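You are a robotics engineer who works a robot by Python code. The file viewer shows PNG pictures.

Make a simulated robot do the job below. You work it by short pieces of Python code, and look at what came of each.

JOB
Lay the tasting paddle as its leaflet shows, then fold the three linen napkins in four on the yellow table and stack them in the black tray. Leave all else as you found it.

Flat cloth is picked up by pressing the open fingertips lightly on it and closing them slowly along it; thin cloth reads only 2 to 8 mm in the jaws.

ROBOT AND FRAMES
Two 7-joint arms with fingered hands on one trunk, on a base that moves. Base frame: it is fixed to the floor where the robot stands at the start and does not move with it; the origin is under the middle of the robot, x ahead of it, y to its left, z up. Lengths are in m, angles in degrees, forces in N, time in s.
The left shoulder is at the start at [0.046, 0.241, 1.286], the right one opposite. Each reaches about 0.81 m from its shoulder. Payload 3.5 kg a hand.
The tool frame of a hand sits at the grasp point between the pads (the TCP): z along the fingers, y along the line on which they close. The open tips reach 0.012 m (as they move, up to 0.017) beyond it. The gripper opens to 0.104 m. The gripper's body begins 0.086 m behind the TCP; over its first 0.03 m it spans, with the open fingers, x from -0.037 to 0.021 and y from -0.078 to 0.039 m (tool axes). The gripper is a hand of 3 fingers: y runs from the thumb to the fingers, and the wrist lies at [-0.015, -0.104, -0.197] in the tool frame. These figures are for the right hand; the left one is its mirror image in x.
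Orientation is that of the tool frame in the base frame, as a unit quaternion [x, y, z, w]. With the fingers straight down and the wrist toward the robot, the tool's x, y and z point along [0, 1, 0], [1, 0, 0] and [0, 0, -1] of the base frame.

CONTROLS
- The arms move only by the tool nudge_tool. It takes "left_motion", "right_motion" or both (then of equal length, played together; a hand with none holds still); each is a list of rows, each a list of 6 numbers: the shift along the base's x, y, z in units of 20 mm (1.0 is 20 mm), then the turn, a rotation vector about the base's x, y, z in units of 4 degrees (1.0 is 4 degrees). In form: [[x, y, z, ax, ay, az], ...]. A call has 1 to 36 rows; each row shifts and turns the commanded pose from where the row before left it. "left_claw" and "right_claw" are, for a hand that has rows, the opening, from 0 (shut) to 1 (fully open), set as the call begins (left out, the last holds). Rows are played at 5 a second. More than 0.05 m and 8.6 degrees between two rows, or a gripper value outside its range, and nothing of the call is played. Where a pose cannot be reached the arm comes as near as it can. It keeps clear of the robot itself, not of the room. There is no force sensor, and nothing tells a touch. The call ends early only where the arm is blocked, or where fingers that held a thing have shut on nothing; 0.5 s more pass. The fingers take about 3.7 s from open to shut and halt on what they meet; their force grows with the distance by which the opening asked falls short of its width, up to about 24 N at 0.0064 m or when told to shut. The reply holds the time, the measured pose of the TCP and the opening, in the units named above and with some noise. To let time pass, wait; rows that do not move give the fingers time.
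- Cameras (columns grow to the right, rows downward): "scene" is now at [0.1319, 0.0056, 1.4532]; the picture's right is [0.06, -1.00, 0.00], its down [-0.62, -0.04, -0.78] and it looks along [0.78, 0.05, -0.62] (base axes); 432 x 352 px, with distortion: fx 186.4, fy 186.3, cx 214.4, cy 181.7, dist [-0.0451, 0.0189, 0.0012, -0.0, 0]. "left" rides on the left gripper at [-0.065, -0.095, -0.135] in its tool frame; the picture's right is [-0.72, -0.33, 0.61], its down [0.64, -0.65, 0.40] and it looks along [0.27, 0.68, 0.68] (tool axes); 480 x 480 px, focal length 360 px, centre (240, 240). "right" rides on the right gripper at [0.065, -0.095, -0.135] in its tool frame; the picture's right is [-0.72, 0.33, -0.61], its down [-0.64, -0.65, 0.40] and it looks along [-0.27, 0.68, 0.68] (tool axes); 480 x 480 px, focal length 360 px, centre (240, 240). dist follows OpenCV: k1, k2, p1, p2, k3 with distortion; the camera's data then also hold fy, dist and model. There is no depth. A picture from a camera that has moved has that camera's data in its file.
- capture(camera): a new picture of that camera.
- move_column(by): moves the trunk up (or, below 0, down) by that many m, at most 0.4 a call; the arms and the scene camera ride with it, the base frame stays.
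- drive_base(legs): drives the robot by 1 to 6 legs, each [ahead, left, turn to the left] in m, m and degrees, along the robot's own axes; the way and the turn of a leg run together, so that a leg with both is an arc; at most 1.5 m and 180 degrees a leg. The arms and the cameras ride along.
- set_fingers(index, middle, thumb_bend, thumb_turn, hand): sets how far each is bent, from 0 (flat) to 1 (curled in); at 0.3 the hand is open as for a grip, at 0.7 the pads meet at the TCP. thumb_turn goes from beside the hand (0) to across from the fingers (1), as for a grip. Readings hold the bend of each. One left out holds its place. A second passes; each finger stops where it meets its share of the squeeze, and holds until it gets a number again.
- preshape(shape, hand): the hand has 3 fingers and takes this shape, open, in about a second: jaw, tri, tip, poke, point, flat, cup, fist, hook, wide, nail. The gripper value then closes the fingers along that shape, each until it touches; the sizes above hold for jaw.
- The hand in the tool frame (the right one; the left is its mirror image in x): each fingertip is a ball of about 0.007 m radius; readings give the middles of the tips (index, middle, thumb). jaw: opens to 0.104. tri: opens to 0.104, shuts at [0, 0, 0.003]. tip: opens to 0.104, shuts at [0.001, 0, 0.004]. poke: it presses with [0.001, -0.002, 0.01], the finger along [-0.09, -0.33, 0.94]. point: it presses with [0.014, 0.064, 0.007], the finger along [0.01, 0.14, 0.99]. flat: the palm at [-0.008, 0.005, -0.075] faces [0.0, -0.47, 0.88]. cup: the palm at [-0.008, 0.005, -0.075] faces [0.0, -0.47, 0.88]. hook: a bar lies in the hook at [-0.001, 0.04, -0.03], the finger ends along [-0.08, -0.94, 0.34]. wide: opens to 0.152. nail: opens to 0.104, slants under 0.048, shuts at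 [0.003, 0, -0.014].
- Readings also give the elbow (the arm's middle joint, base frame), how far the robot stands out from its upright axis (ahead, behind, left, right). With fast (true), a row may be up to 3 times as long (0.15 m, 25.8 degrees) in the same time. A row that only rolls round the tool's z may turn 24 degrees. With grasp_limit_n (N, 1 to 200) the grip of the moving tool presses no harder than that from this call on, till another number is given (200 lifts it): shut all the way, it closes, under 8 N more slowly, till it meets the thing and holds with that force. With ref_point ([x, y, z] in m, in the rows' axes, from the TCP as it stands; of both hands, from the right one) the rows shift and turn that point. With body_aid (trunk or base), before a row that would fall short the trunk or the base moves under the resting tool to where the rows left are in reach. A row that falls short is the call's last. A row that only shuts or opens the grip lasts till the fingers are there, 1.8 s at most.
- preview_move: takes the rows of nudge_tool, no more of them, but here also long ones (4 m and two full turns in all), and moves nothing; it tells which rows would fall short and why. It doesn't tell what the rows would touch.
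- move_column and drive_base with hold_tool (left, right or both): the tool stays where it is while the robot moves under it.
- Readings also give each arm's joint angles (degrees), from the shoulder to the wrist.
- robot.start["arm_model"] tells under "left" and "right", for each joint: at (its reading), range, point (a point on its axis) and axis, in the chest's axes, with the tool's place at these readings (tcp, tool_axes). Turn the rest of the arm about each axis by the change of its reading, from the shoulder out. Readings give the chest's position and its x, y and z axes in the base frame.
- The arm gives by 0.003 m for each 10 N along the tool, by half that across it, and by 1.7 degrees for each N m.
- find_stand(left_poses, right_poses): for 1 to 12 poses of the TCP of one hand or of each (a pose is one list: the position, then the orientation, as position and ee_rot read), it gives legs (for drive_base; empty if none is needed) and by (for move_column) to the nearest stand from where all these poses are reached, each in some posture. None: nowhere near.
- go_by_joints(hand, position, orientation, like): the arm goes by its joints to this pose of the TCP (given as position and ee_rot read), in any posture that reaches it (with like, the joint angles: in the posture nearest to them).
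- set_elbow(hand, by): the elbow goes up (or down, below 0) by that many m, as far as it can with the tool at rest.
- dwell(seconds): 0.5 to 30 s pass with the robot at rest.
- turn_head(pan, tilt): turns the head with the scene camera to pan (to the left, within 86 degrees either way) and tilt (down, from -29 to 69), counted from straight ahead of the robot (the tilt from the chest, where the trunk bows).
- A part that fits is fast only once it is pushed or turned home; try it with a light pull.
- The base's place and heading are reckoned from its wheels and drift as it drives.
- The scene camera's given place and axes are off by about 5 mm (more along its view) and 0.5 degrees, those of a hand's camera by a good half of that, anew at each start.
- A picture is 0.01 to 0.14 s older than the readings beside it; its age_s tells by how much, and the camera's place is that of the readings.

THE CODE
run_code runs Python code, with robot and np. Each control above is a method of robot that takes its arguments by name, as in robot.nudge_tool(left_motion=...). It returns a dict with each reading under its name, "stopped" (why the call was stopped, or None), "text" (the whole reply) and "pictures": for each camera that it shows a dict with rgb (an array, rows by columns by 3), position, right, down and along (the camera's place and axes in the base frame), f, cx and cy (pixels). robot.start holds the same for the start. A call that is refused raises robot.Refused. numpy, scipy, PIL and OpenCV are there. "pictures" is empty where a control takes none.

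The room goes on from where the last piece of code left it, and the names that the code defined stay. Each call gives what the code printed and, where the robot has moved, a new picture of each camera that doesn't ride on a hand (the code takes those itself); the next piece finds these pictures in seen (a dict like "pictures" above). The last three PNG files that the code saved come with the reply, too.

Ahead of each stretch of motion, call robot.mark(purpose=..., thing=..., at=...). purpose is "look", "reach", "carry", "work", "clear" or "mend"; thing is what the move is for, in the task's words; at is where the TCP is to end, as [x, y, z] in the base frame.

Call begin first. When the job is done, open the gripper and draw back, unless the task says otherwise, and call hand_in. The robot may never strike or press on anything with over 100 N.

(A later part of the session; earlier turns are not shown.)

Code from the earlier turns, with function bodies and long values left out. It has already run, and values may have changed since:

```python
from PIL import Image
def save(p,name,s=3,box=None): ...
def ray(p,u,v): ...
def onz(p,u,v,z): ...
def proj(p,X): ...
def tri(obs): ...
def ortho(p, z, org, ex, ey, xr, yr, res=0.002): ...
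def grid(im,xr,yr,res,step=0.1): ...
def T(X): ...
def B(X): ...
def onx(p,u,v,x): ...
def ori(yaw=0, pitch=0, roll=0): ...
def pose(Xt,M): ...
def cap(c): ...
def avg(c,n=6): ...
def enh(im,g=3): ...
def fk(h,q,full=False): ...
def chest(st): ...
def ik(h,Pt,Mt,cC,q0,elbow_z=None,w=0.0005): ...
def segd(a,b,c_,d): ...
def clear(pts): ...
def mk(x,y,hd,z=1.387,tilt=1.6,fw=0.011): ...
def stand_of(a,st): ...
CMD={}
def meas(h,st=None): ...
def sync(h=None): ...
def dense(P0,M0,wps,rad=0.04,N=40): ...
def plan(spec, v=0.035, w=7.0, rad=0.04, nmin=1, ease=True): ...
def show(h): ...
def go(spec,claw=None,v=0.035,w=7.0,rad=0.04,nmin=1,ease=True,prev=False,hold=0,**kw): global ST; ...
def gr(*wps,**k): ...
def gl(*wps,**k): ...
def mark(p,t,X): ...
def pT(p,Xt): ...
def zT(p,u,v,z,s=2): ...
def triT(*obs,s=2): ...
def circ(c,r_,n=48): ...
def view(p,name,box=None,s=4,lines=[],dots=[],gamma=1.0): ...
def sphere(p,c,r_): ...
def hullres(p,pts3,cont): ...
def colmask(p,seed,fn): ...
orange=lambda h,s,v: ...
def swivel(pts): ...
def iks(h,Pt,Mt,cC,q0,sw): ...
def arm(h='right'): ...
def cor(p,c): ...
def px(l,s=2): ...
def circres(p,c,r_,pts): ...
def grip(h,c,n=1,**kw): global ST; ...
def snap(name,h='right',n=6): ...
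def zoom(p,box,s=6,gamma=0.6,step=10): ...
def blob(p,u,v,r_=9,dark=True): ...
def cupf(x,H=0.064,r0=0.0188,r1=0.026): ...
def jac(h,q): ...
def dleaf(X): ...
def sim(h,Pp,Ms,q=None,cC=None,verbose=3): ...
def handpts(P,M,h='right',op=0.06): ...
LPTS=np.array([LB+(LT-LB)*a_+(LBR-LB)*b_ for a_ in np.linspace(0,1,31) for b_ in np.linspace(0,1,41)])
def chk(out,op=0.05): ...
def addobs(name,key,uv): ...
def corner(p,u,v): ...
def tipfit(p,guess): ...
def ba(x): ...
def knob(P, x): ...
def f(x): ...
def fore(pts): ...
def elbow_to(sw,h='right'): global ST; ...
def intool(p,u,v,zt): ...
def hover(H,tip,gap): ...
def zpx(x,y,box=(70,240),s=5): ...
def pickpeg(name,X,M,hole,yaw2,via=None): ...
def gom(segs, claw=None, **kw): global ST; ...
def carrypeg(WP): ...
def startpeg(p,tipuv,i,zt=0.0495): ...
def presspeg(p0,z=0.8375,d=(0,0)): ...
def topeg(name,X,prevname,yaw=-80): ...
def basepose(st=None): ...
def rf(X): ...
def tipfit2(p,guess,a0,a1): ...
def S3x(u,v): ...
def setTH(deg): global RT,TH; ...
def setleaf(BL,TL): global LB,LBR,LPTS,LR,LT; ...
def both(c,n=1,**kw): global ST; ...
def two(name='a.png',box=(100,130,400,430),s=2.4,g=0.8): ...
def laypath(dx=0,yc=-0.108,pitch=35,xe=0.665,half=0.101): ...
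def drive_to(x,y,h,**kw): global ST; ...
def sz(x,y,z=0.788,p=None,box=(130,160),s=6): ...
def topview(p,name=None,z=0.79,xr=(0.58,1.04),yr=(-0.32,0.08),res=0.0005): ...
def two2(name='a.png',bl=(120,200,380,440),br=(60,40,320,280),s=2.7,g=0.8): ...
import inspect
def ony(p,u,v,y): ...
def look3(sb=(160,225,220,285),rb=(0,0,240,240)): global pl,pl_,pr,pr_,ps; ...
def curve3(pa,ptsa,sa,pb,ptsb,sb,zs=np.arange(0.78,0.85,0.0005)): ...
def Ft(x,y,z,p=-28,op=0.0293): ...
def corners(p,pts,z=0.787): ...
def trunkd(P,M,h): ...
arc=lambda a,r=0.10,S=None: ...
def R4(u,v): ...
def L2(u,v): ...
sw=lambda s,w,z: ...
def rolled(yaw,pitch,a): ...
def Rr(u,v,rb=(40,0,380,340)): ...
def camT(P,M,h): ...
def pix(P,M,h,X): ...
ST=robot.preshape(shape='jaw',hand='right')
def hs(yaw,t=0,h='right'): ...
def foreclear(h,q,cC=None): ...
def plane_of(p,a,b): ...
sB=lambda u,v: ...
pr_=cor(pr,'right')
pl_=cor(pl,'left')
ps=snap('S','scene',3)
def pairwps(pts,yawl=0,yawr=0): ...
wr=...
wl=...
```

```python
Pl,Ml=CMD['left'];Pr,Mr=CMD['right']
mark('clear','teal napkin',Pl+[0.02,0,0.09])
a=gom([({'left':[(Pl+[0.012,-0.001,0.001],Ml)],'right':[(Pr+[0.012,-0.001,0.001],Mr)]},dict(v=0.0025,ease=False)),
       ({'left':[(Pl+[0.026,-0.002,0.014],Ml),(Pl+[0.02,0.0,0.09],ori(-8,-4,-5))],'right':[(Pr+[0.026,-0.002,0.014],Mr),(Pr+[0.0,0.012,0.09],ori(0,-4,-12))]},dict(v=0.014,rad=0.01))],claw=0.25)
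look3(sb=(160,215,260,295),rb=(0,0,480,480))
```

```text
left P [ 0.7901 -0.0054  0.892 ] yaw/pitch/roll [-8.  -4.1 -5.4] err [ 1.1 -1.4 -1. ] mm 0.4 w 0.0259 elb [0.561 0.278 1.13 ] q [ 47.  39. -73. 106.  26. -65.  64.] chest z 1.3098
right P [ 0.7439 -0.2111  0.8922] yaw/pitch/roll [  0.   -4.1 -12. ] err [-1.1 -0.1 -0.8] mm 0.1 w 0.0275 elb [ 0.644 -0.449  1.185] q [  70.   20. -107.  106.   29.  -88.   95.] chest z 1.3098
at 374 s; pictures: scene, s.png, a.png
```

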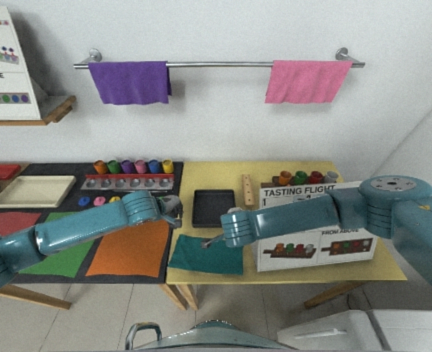

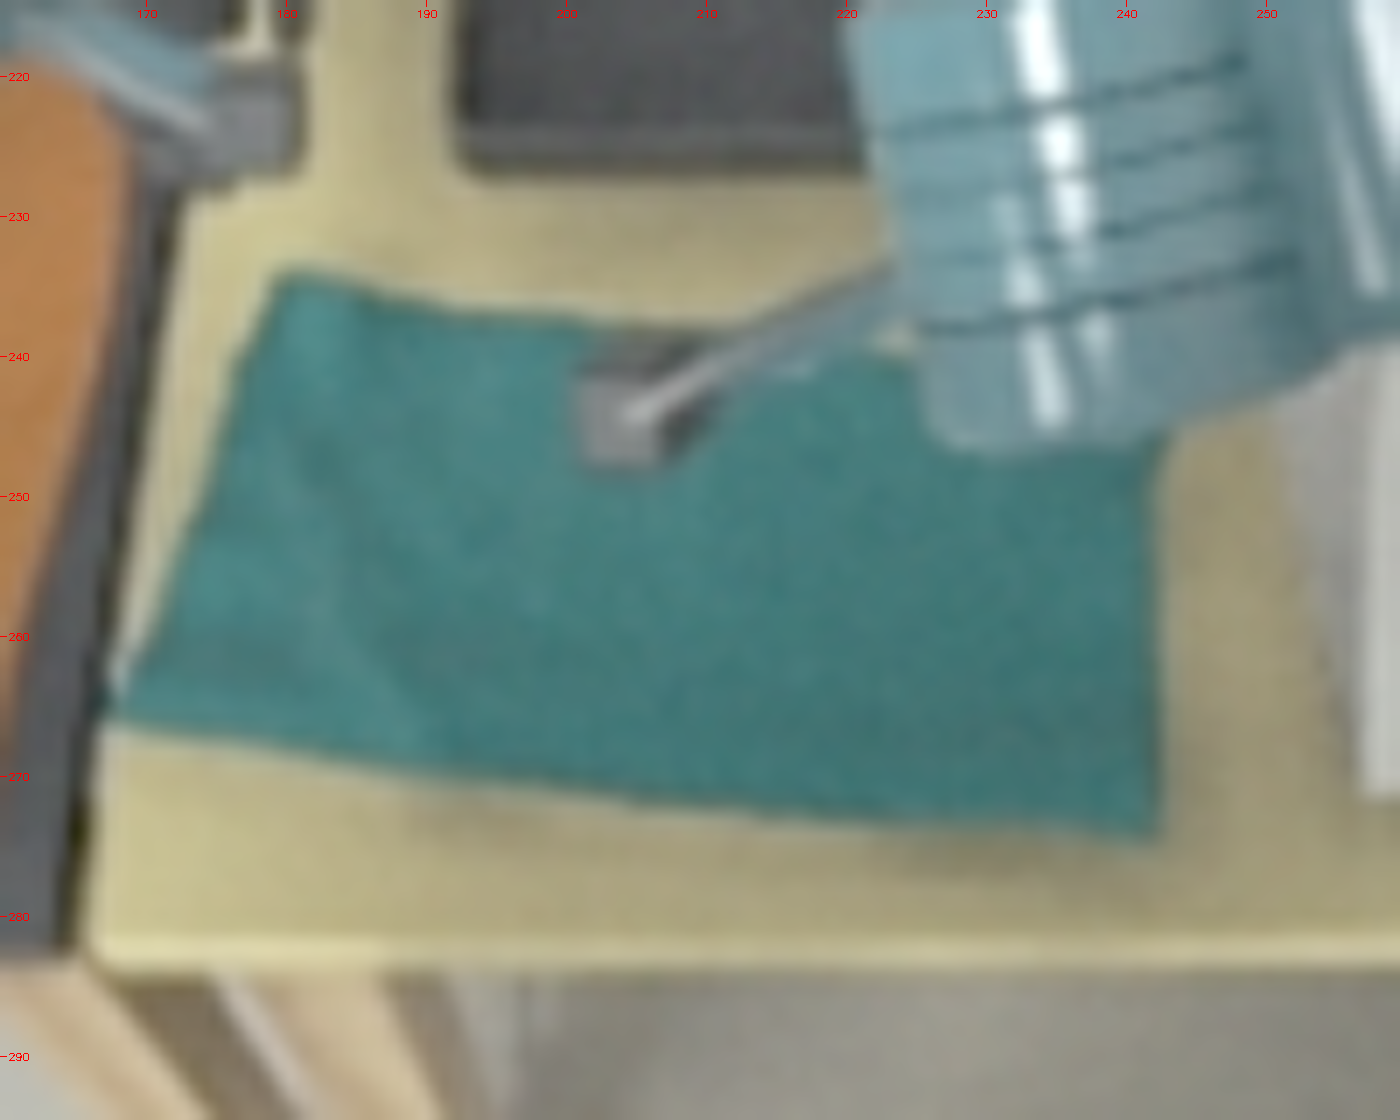

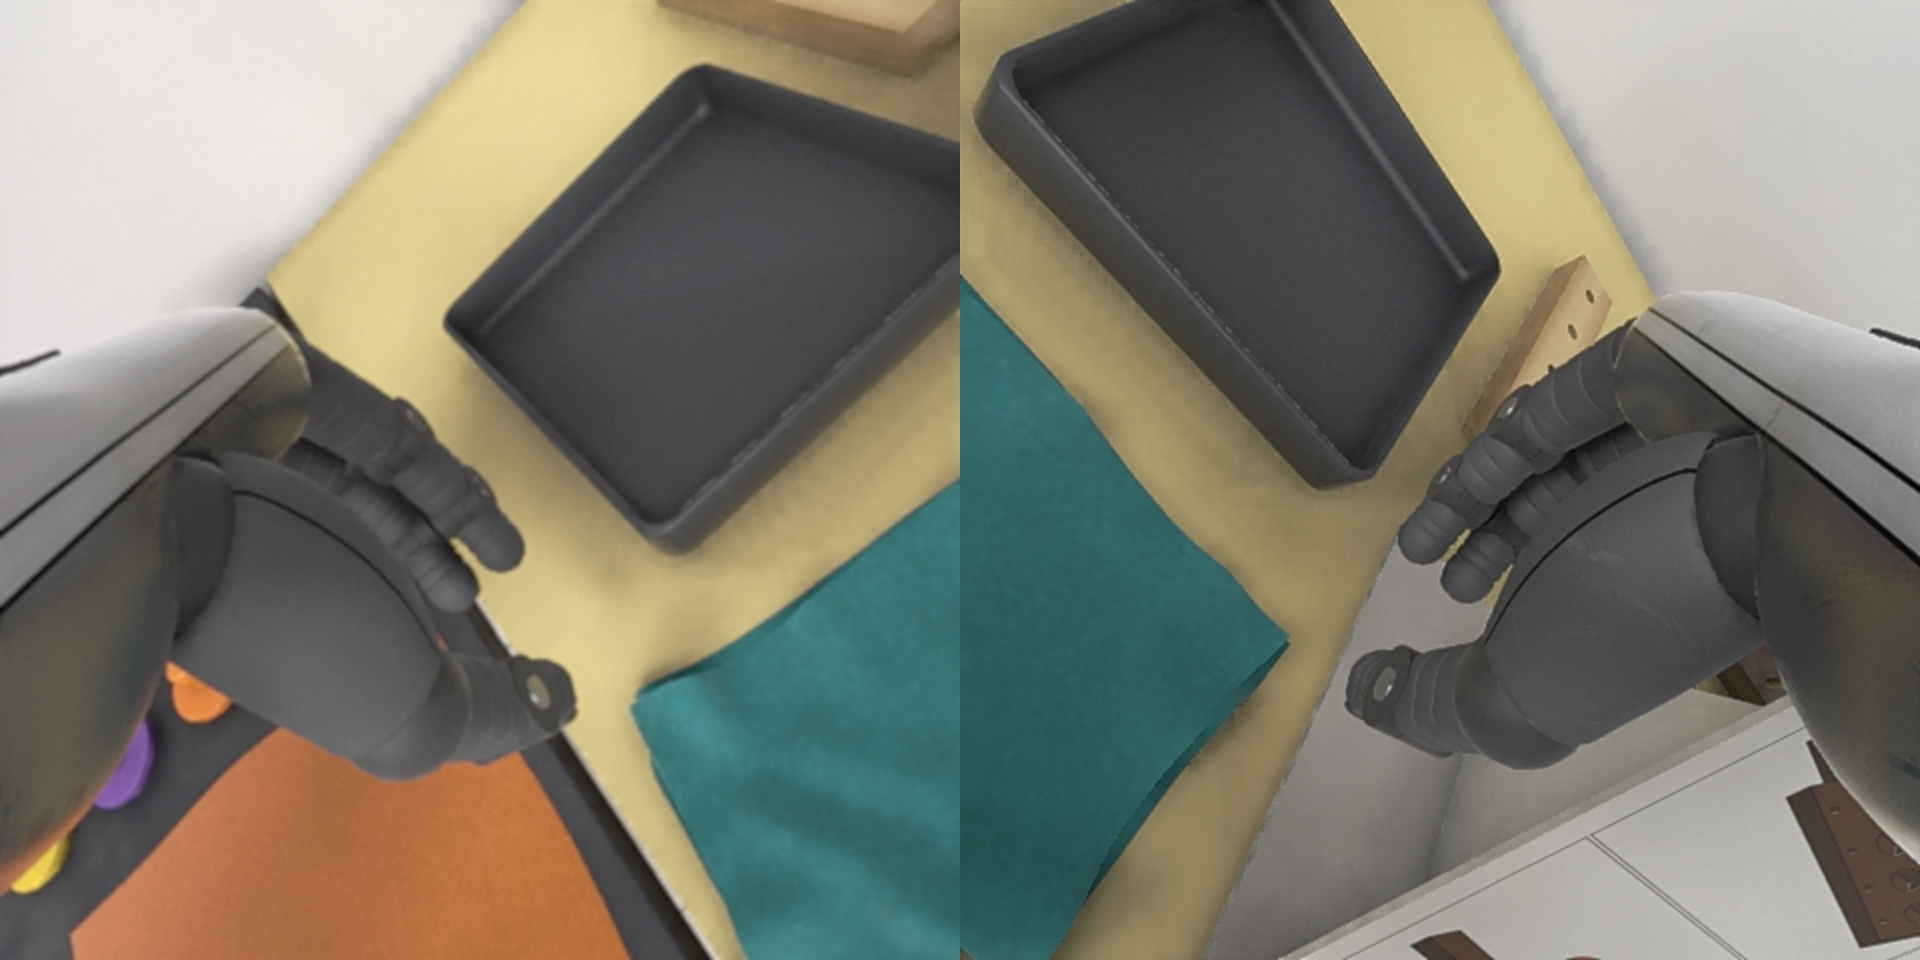

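```python
corners(pl_,{'BL top':(632,708),'BL bot':(640,695),'back mid':(958,482),'left e':(745,958)},0.790)
corners(pr_,{'BR':(1288-960,638),'BRbot':(1290-960,645),'back':(2,275),'right e':(1055-960,958),'r2':(1170-960,770)},0.788)
for nm,(u,v) in {'FL':(160+105/14,215+720/14),'FR':(160+1160/14,215+838/14),'Fm':(160+650/14,215+808/14),'BL':(160+280/14,215+272/14)}.items():
    print(nm,T(onz(ps,u-0.5,v-0.5,0.789)).round(4))
a_=topview(ps,None,z=0.788,xr=(0.6,0.86),yr=(-0.32,0.08))
b_=topview(pl_,None,z=0.788,xr=(0.6,0.86),yr=(-0.32,0.08))
c_=topview(pr_,None,z=0.788,xr=(0.6,0.86),yr=(-0.32,0.08))
Image.fromarray(np.vstack([np.hstack([a_,a_*0]),np.hstack([b_,c_])])).save('b.png')
print(LPTS.min(0),LPTS.max(0),LPTS.shape)
```

```text
BL top [0.7914 0.0014 0.79  ]
BL bot [ 0.7929 -0.0036  0.79  ]
back mid [ 0.7757 -0.1253  0.79  ]
left e [0.7173 0.0195 0.79  ]
BR [ 0.7638 -0.2389  0.788 ]
BRbot [ 0.7623 -0.2411  0.788 ]
back [ 0.7796 -0.0824  0.788 ]
right e [ 0.6514 -0.2291  0.788 ]
r2 [ 0.7046 -0.2276  0.788 ]
FL [0.6704 0.0339 0.789 ]
FR [ 0.6415 -0.2249  0.789 ]
Fm [ 0.6494 -0.1018  0.789 ]
BL [0.7905 0.0041 0.789 ]
[ 0.653 -0.699  0.785] [ 0.823 -0.265  1.035] (1333, 3)
at 374 s; pictures: b.png
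```

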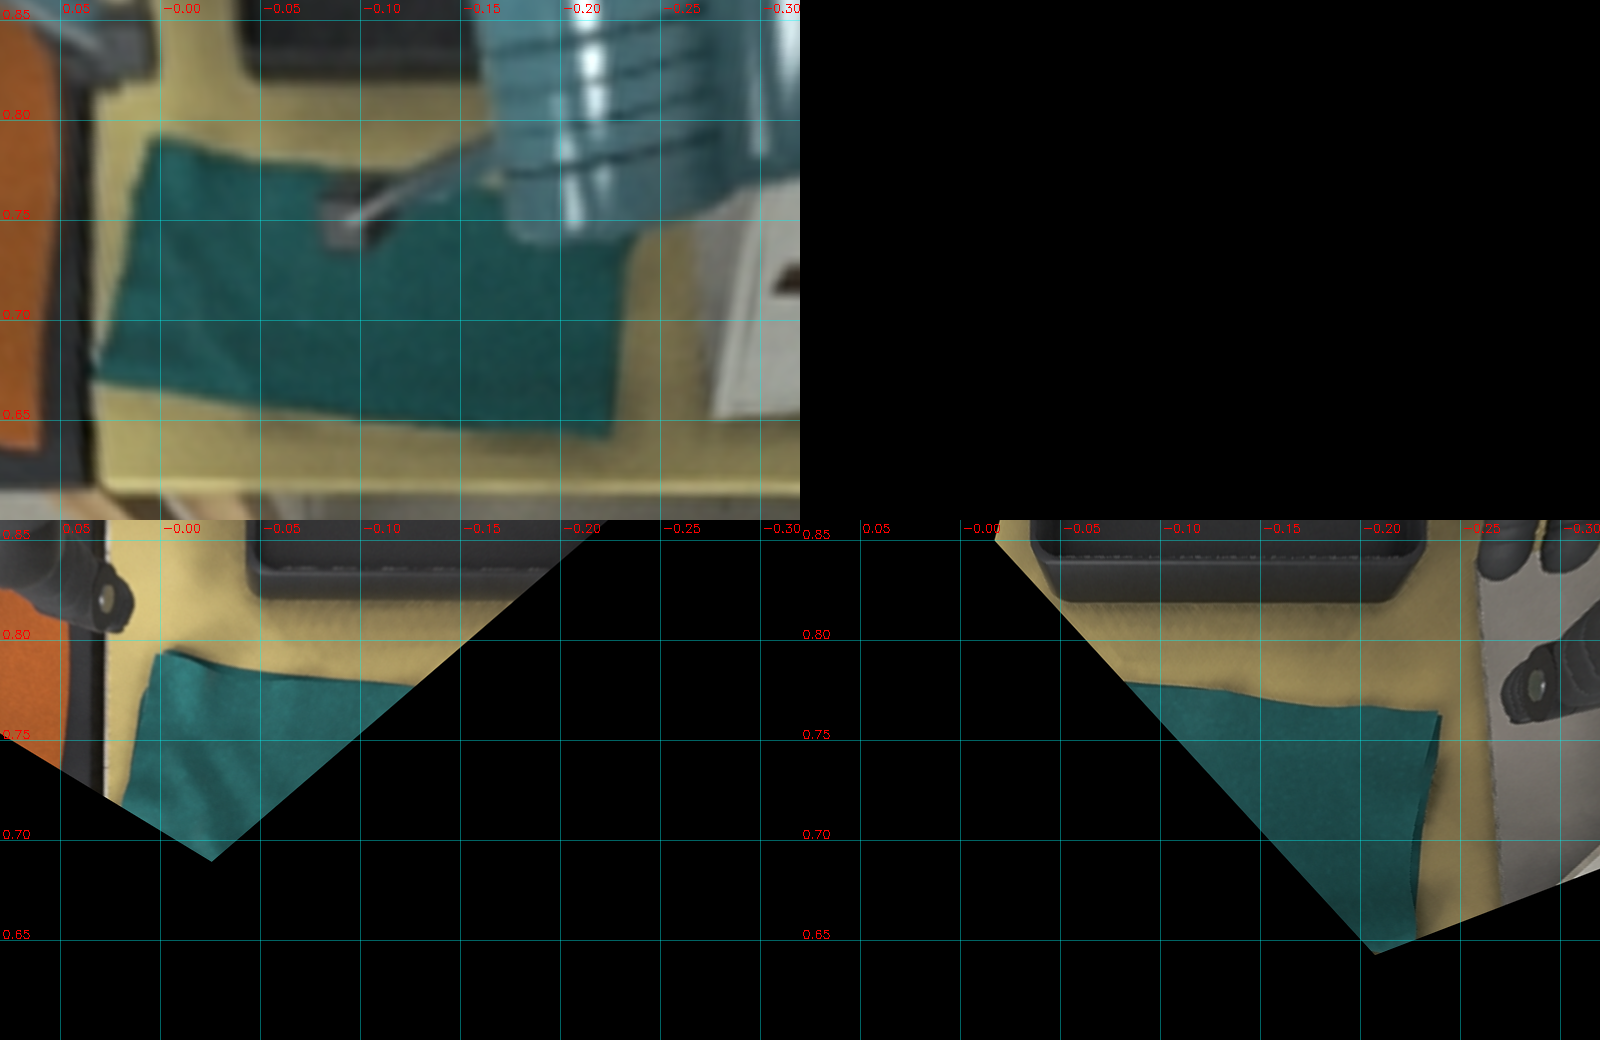

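```python
Mlg=ori(-94,1.5,0); Mrg=ori(78,4,-8)
Plg=np.array([0.749,-0.226,0.7915]); Prg=np.array([0.655,-0.2165,0.7912])
wl=[(np.array([0.765,-0.13,0.875]),ori(-70,3,0)),(Plg+[0.002,0.022,0.035],ori(-92,5,0)),(Plg+[0,0.004,0.014],ori(-94,3,0))]
wr=[(np.array([0.665,-0.205,0.872]),ori(50,0,-10)),(Prg+[-0.003,0.003,0.04],ori(75,3,-9)),(Prg+[0,0,0.014],Mrg)]
out=go({'left':wl,'right':wr},v=0.025,w=7,rad=0.02,prev=True)
for h in out:
    print(h); q=sim(h,out[h][1],out[h][2],verbose=3)
    print([round(dleaf(handpts(P,M,h,0.03)),3) for P,M in zip(out[h][1],out[h][2])])
print('hh',[round(np.linalg.norm(handpts(a,b,'left',0.03)[:,None]-handpts(c,d,'right',0.03)[None],axis=2).min(),3) for a,b,c,d in zip(out['left'][1],out['left'][2],out['right'][1],out['right'][2])])
print(trunkd(Prg,Mrg,'right'),trunkd(Plg,Mlg,'left'))
```

```text
15 every row is in reach
left fingertips at the last pose, as now bent (base frame): [[0.749, 0.22, 0.801], [0.764, 0.229, 0.801], [0.733, 0.26, 0.8]]
right fingertips at the last pose, as now bent (base frame): [[0.649, 0.209, 0.802], [0.664, 0.215, 0.803], [0.67, 0.173, 0.8]]
left
0 [ 0.789 -0.004  0.893] [ 47.  39. -73. 107.  25. -65.  64.] err 0.000 sw -70 elb [0.56 0.28 1.13] leaf: fore 0.332 hand 0.272 cam 0.246
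3 [ 0.782 -0.04   0.888] [ 49.  37. -77. 104.  30. -55.  50.] err 0.000 sw -72 elb [0.57 0.27 1.13] leaf: fore 0.320 hand 0.237 cam 0.248
6 [ 0.774 -0.082  0.882] [ 54.  34. -84.  99.  40. -44.  30.] err 0.000 sw -76 elb [0.59 0.25 1.14] leaf: fore 0.299 hand 0.196 cam 0.248
9 [ 0.766 -0.124  0.875] [ 62.  28. -93.  91.  59. -34.   3.] err 0.000 sw -83 elb [0.62 0.22 1.16] leaf: fore 0.267 hand 0.155 cam 0.241
12 [ 0.755 -0.181  0.841] [ 62.  15. -98.  73.  90. -30. -37.] err 0.000 sw -84 elb [0.64 0.16 1.15] leaf: fore 0.210 hand 0.107 cam 0.204
15 [ 0.749 -0.222  0.806] [ 57.   1. -95.  52. 100. -37. -60.] err 0.000 sw -77 elb [0.62 0.09 1.13] leaf: fore 0.160 hand 0.087 cam 0.164
[np.float64(0.237), np.float64(0.235), np.float64(0.216), np.float64(0.198), np.float64(0.18), np.float64(0.164), np.float64(0.148), np.float64(0.133), np.float64(0.119), np.float64(0.106), np.float64(0.09), np.float64(0.073), np.float64(0.056), np.float64(0.04), np.float64(0.024), np.float64(0.018)]
right
0 [ 0.745 -0.211  0.893] [  70.   20. -107.  106.   29.  -88.   95.] err 0.000 sw 88 elb [ 0.64 -0.45  1.19] leaf: fore 0.184 hand 0.064 cam 0.195
3 [ 0.722 -0.209  0.887] [  71.   24. -112.  113.   22.  -81.   89.] err 0.000 sw 91 elb [ 0.64 -0.47  1.19] leaf: fore 0.197 hand 0.064 cam 0.202
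6 [ 0.696 -0.207  0.88 ] [  73.   28. -118.  119.   14.  -71.   82.] err 0.000 sw 95 elb [ 0.63 -0.49  1.2 ] leaf: fore 0.208 hand 0.069 cam 0.211
9 [ 0.671 -0.206  0.871] [  74.   32. -124.  122.    6.  -58.   75.] err 0.000 sw 101 elb [ 0.63 -0.51  1.2 ] leaf: fore 0.211 hand 0.076 cam 0.214
12 [ 0.656 -0.211  0.844] [  75.   35. -131.  117.   -3.  -36.   67.] err 0.000 sw 110 elb [ 0.62 -0.53  1.21] leaf: fore 0.185 hand 0.072 cam 0.193
15 [ 0.655 -0.216  0.805] [  71.   35. -131.  106.  -11.  -19.   64.] err 0.000 sw 114 elb [ 0.61 -0.53  1.19] leaf: fore 0.144 hand 0.053 cam 0.160
[np.float64(0.038), np.float64(0.041), np.float64(0.042), np.float64(0.042), np.float64(0.043), np.float64(0.044), np.float64(0.046), np.float64(0.047), np.float64(0.049), np.float64(0.049), np.float64(0.047), np.float64(0.043), np.float64(0.038), np.float64(0.033), np.float64(0.029), np.float64(0.029)]
hh [np.float64(0.063), np.float64(0.069), np.float64(0.08), np.float64(0.094), np.float64(0.094), np.float64(0.087), np.float64(0.083), np.float64(0.078), np.float64(0.066), np.float64(0.055), np.float64(0.049), np.float64(0.049), np.float64(0.055), np.float64(0.059), np.float64(0.053), np.float64(0.049)]
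(np.float64(0.267), np.float64(0.277), array([ 0.553, -0.301,  0.909])) (np.float64(0.339), np.float64(0.353), array([ 0.691, -0.123,  0.924]))
at 374 s; pictures: scene
```

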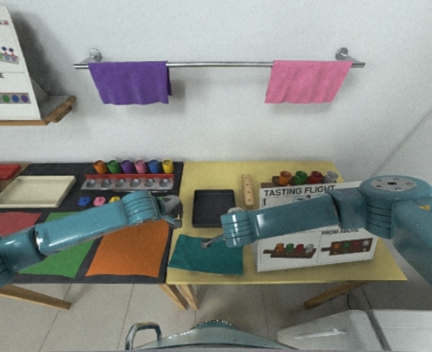

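```python
def arcw(C,d,r0,r1,z0,z1,Ms,angs=(25,55,90,125,155,180)):
    L=[]
    for a_,M in zip(angs,Ms):
        t=a_/180;r=r0+(r1-r0)*t;zz=z0+(z1-z0)*t
        L.append((np.array([*(np.array(C)-np.array(d)*r*np.cos(np.radians(a_))),zz+r*np.sin(np.radians(a_))*0.95]),M))
    return L
d=np.array([0.114,0.9935])
al=arcw((0.762,-0.117),d,0.088,0.088,0.795,0.808,[ori(-94,p,0) for p in (2,2,4,8,12,14)])
ar=arcw((0.668,-0.100),d,0.09,0.09,0.795,0.808,[ori(y,p,-8) for y,p in ((79,3),(80,2),(82,0),(84,-4),(85,-8),(86,-10))])
WL=wl+[(Plg,Mlg)]+al;WR=wr+[(Prg,Mrg)]+ar
out=go({'left':WL,'right':WR},v=0.03,w=8,rad=0.01,prev=True)
for h in out:
    print(h); q=sim(h,out[h][1],out[h][2],verbose=3);print(foreclear(h,q))
print('hh',np.round([np.linalg.norm(handpts(a,b,'left',0.03)[:,None]-handpts(c,d_,'right',0.03)[None],axis=2).min() for a,b,c,d_ in zip(out['left'][1],out['left'][2],out['right'][1],out['right'][2])],3))
print(trunkd(*ar[-1],'right'),trunkd(*al[-1],'left'))
```

```text
23 every row is in reach
left fingertips at the last pose, as now bent (base frame): [[0.66, 0.392, 0.807], [0.674, 0.401, 0.807], [0.644, 0.43, 0.798]]
right fingertips at the last pose, as now bent (base frame): [[0.55, 0.389, 0.8], [0.565, 0.397, 0.801], [0.575, 0.356, 0.807]]
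left
0 [ 0.789 -0.004  0.893] [ 47.  39. -73. 107.  25. -65.  64.] err 0.000 sw -70 elb [0.56 0.28 1.13] leaf: fore 0.332 hand 0.272 cam 0.246
3 [ 0.781 -0.045  0.887] [ 50.  37. -78. 104.  31. -54.  47.] err 0.000 sw -73 elb [0.57 0.27 1.13] leaf: fore 0.318 hand 0.232 cam 0.248
6 [ 0.772 -0.094  0.88 ] [ 56.  32. -87.  97.  44. -41.  23.] err 0.000 sw -78 elb [0.6  0.25 1.15] leaf: fore 0.291 hand 0.184 cam 0.247
9 [ 0.762 -0.147  0.864] [ 64.  23. -97.  85.  71. -30. -11.] err 0.000 sw -85 elb [0.63 0.2  1.16] leaf: fore 0.245 hand 0.134 cam 0.228
12 [ 0.75  -0.214  0.814] [ 58.   4. -95.  57. 100. -35. -58.] err 0.000 sw -79 elb [0.63 0.11 1.13] leaf: fore 0.171 hand 0.089 cam 0.174
15 [ 0.754 -0.187  0.843] [ 63.  11. -97.  67.  98. -37. -51.] err 0.000 sw -84 elb [0.64 0.14 1.15] leaf: fore 0.192 hand 0.101 cam 0.199
18 [ 0.762 -0.113  0.884] [ 66.  26. -94.  80. 102. -40. -55.] err 0.000 sw -87 elb [0.63 0.22 1.18] leaf: fore 0.274 hand 0.163 cam 0.277
21 [ 0.771 -0.04   0.843] [ 54.  32. -83.  70. 118. -46. -85.] err 0.000 sw -84 elb [0.59 0.25 1.14] leaf: fore 0.367 hand 0.243 cam 0.358
23 [ 0.772 -0.03   0.808] [ 50.  29. -79.  59. 123. -50. -97.] err 0.000 sw -81 elb [0.59 0.23 1.12] leaf: fore 0.386 hand 0.260 cam 0.372
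(np.float64(0.435), array([0.587, 0.231, 1.12 ]), array([0.798, 0.118, 0.974]))
right
0 [ 0.745 -0.211  0.893] [  70.   20. -107.  106.   29.  -88.   95.] err 0.000 sw 88 elb [ 0.64 -0.45  1.19] leaf: fore 0.184 hand 0.064 cam 0.195
3 [ 0.719 -0.209  0.886] [  71.   25. -113.  114.   21.  -80.   89.] err 0.000 sw 91 elb [ 0.64 -0.47  1.19] leaf: fore 0.199 hand 0.064 cam 0.203
6 [ 0.688 -0.207  0.878] [  73.   30. -120.  120.   12.  -67.   80.] err 0.000 sw 97 elb [ 0.63 -0.5   1.2 ] leaf: fore 0.211 hand 0.071 cam 0.213
9 [ 0.662 -0.207  0.862] [  75.   34. -127.  121.    2.  -50.   71.] err 0.000 sw 104 elb [ 0.62 -0.52  1.21] leaf: fore 0.206 hand 0.077 cam 0.210
12 [ 0.654 -0.215  0.816] [  73.   35. -132.  109.   -9.  -22.   64.] err 0.000 sw 114 elb [ 0.61 -0.53  1.2 ] leaf: fore 0.155 hand 0.059 cam 0.169
15 [ 0.66  -0.172  0.844] [  80.   26. -134.  110.   -1.  -25.   65.] err 0.000 sw 115 elb [ 0.65 -0.49  1.23] leaf: fore 0.160 hand 0.097 cam 0.177
18 [ 0.668 -0.096  0.886] [  91.    9. -135.  108.   16.  -27.   67.] err 0.000 sw 120 elb [ 0.68 -0.4   1.28] leaf: fore 0.188 hand 0.165 cam 0.213
21 [ 0.677 -0.021  0.844] [  91.  -17. -144.   86.   37.  -18.   65.] err 0.000 sw 134 elb [ 0.66 -0.27  1.27] leaf: fore 0.215 hand 0.223 cam 0.246
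23 [ 0.678 -0.011  0.808] [  86.  -23. -147.   75.   46.  -14.   59.] err 0.019 sw 135 elb [ 0.65 -0.24  1.25] leaf: fore 0.224 hand 0.237 cam 0.246
(np.float64(0.314), array([ 0.646, -0.239,  1.249]), array([ 0.656, -0.069,  1.027]))
hh [0.063 0.069 0.083 0.099 0.09  0.084 0.08  0.066 0.055 0.049 0.051 0.06  0.054 0.046 0.045 0.044 0.044 0.044 0.044 0.045 0.045 0.045 0.045 0.046]
(np.float64(0.24), np.float64(0.256), array([ 0.588, -0.075,  0.947])) (np.float64(0.42), np.float64(0.44), array([0.716, 0.099, 0.916]))
at 374 s; pictures: scene
```

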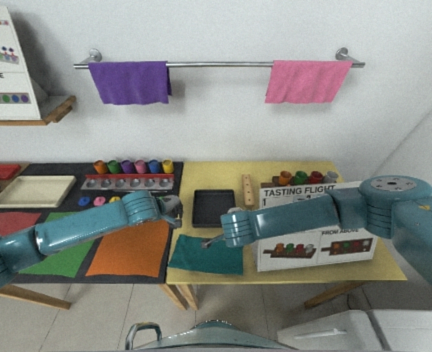

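```python
mark('reach','teal napkin: right end, for the second fold',Plg)
wl[-1]=(Plg+[0,0.008,0.016],ori(-94,3,0));wr[-1]=(Prg+[0,0,0.016],Mrg)
a=go({'left':wl,'right':wr},claw=0.32,v=0.025,w=7,rad=0.02)
look3(sb=(160,215,280,295),rb=(0,0,480,480))
```

```text
left P [ 0.7503 -0.2194  0.8062] yaw/pitch/roll [-94.    3.   -0.3] err [ 1.3 -1.4 -1.3] mm 0.3 w 0.0324 elb [0.622 0.091 1.124] q [ 56.   2. -92.  52.  98. -38. -61.] chest z 1.3094
right P [ 0.6542 -0.2174  0.8061] yaw/pitch/roll [77.9  3.8 -8. ] err [-0.8 -0.9 -1.1] mm 0.2 w 0.0332 elb [ 0.606 -0.532  1.19 ] q [  70.   36. -129.  106.   -8.  -19.   60.] chest z 1.3094
at 378 s; pictures: scene, s.png, a.png
```

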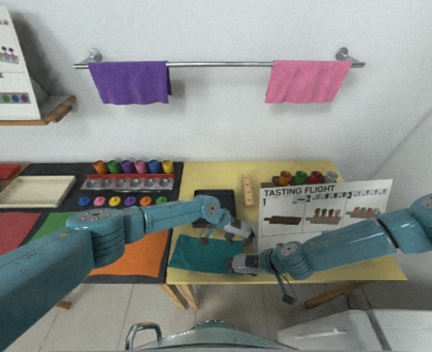

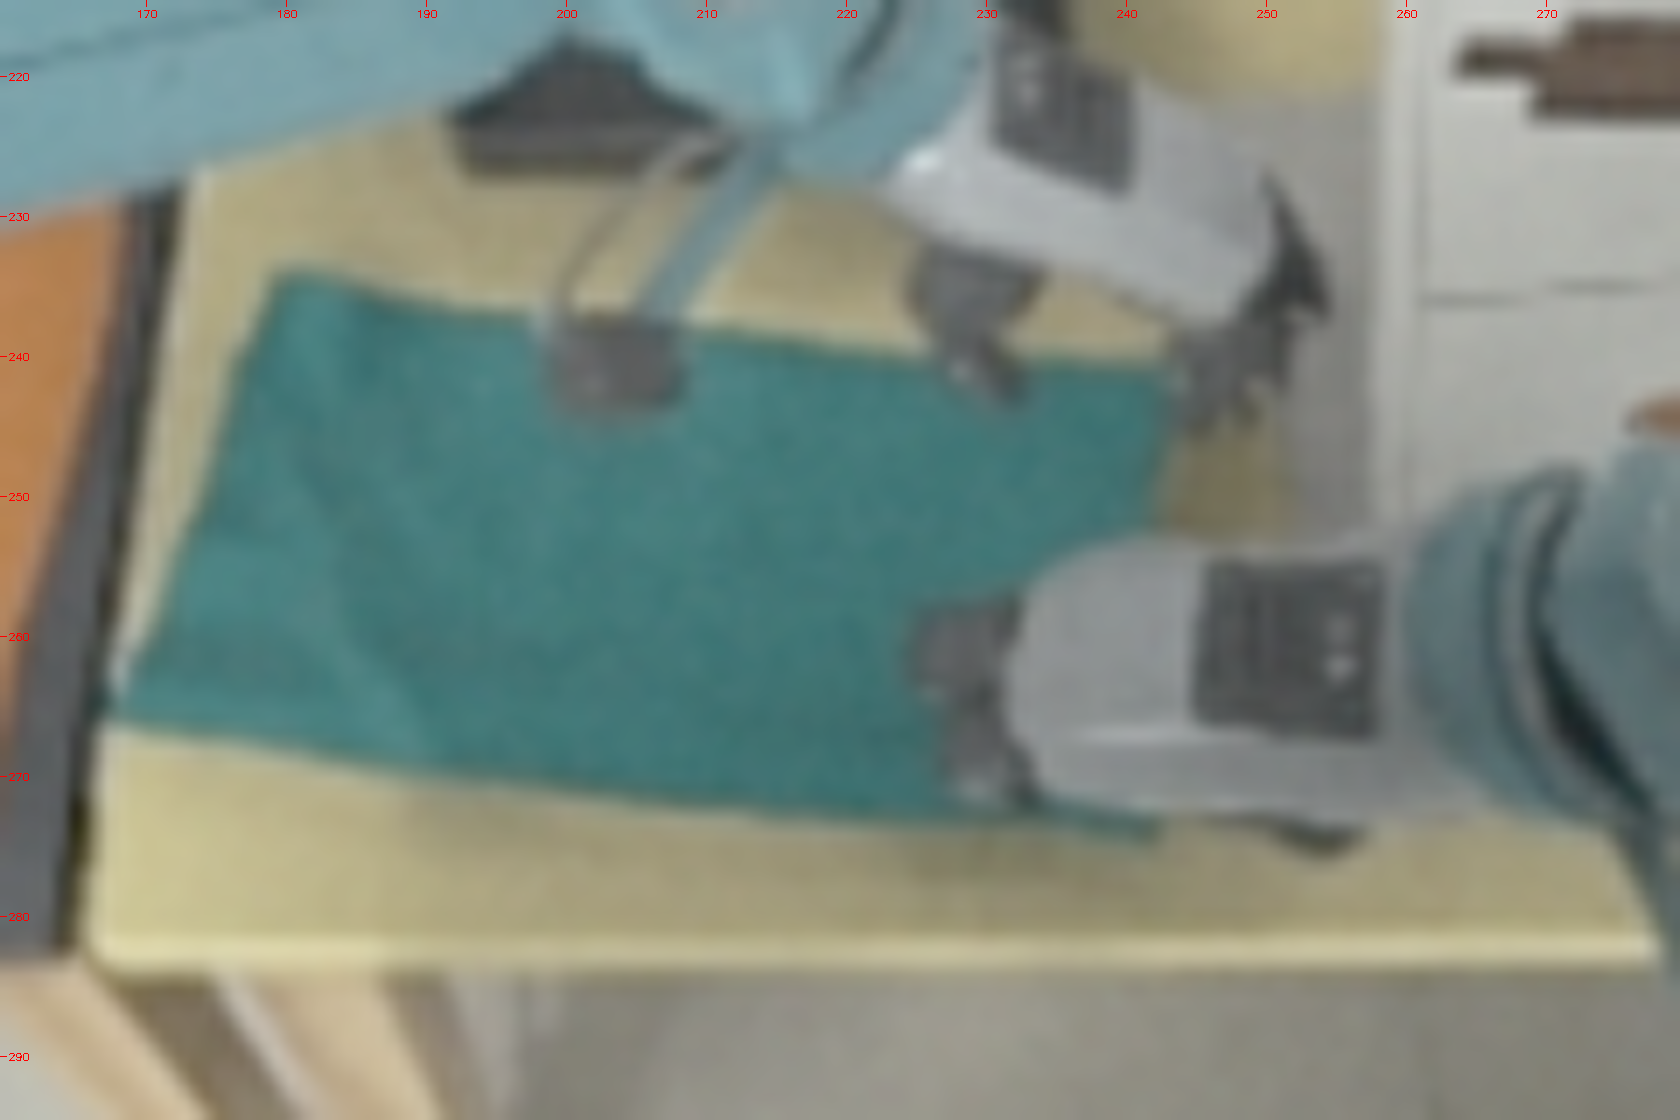

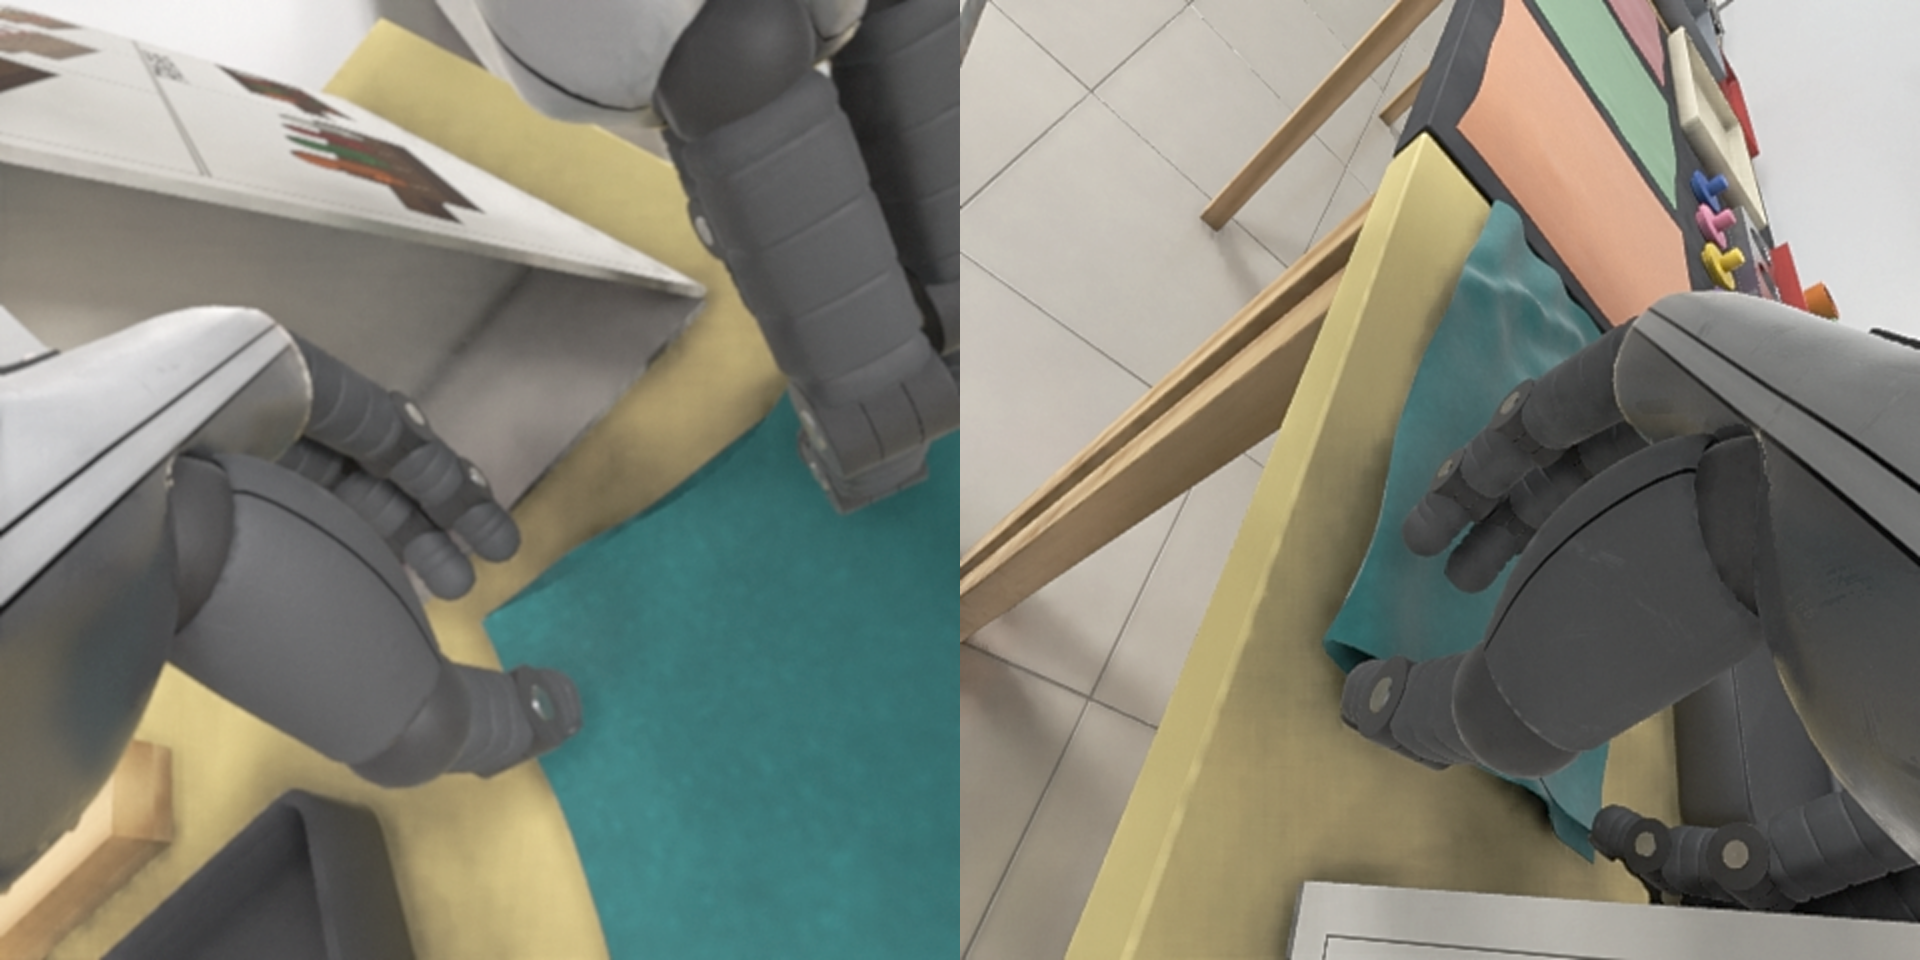

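```python
corners(pl_,{'BR top':(484,622),'BR bot':(492,611),'r edge':(560,555),'r2':(640,508),'r3':(760,420),'back':(610,958)},0.786)
corners(pr_,{'FR top':(1325-960,637)},0.793)
corners(pr_,{'FR bot':(1335-960,662),'BR':(1594-960,862),'e':(1540-960,800)},0.785)
corners(pr_,{'tube':(1385-960,490)},0.790)
print([k for k in ST.keys() if 'left' in k])
for h in ('left','right'):
    for k in ST:
        if k.startswith(h) and 'tip' in k: print(k,[T(np.array(x)).round(4) for x in ST[k]])
print(tri([(pl_,*L2(484,622)),(pr_,*L2(1594-960,862))]))
```

```text
BR top [ 0.765  -0.2385  0.786 ]
BR bot [ 0.7613 -0.2395  0.786 ]
r edge [ 0.7357 -0.2379  0.786 ]
r2 [ 0.7109 -0.2315  0.786 ]
r3 [ 0.6748 -0.227   0.786 ]
back [ 0.7718 -0.1534  0.786 ]
FR top [ 0.6375 -0.2292  0.793 ]
FR bot [ 0.6475 -0.2291  0.785 ]
BR [ 0.7614 -0.245   0.785 ]
e [ 0.7325 -0.2354  0.785 ]
tube [ 0.646  -0.1768  0.79  ]
['left_position', 'left_ee_rot', 'left_grip_width', 'left_shape', 'left_bend', 'left_fingertips', 'left_joint angles', 'left_elbow', "left joints allow a turn about the tool's z of", 'trunk travel left (down, up)']
left_fingertips [array([0.009 , 0.0226, 0.0045]), array([0.0227, 0.0135, 0.0034]), array([-0.0135, -0.0202,  0.0032])]
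right_fingertips [array([0.0181, 0.0159, 0.0036]), array([0.0046, 0.0262, 0.0043]), array([-0.0137, -0.0202,  0.0029])]
(array([0.7703, 0.2344, 0.7807]), [0.0002, 0.0002])
at 378 s; pictures: none, as the robot has not moved
```

```python
Plg=np.array([0.7475,-0.2255,0.7922]); Prg=np.array([0.6555,-0.2168,0.7918]); Mlg=ori(-94,1.0,0)
mark('reach','teal napkin: right end',Plg)
a=go({'left':[(Plg+[0,0,0.006],Mlg),(Plg,Mlg)],'right':[(Prg+[0,0,0.006],Mrg),(Prg,Mrg)]},v=0.006,rad=0.003)
yl_=Mlg[:,1].copy();yl_[2]=0;yr2=Mrg[:,1].copy();yr2[2]=0
a=go({'left':[(Plg-0.013*yl_,Mlg)],'right':[(Prg+0.013*yr2,Mrg)]},v=0.0027,ease=False,claw=0,grasp_limit_n=12,hold=2)
look3(sb=(160,215,280,295),rb=(0,0,480,480))
```

```text
left P [ 0.7494 -0.227   0.7927] yaw/pitch/roll [-94.    1.   -0.2] err [ 1.9 -1.5  0.5] mm 0.2 w 0.0329 elb [0.616 0.069 1.121] q [ 55.  -2. -92.  46.  98. -39. -62.] chest z 1.3096
right P [ 0.6542 -0.2168  0.7939] yaw/pitch/roll [77.9  3.7 -8. ] err [-1.3  0.   2.1] mm 0.3 w 0.0343 elb [ 0.603 -0.528  1.18 ] q [  68.   36. -128.  103.   -8.  -18.   60.] chest z 1.3096
left P [ 0.7501 -0.2141  0.7928] yaw/pitch/roll [-94.    1.   -0.2] err [ 1.7 -1.6  0.6] mm 0.2 w 0.0 elb [0.618 0.084 1.121] q [ 55.   0. -92.  49.  97. -39. -61.] chest z 1.3095
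right P [ 0.6569 -0.2054  0.7942] yaw/pitch/roll [77.9  3.1 -8. ] err [-1.2 -1.3  2.4] mm 0.9 w 0.0078 elb [ 0.611 -0.516  1.18 ] q [  68.   33. -128.  103.   -6.  -19.   60.] chest z 1.3095
at 382 s; pictures: scene, s.png, a.png
```

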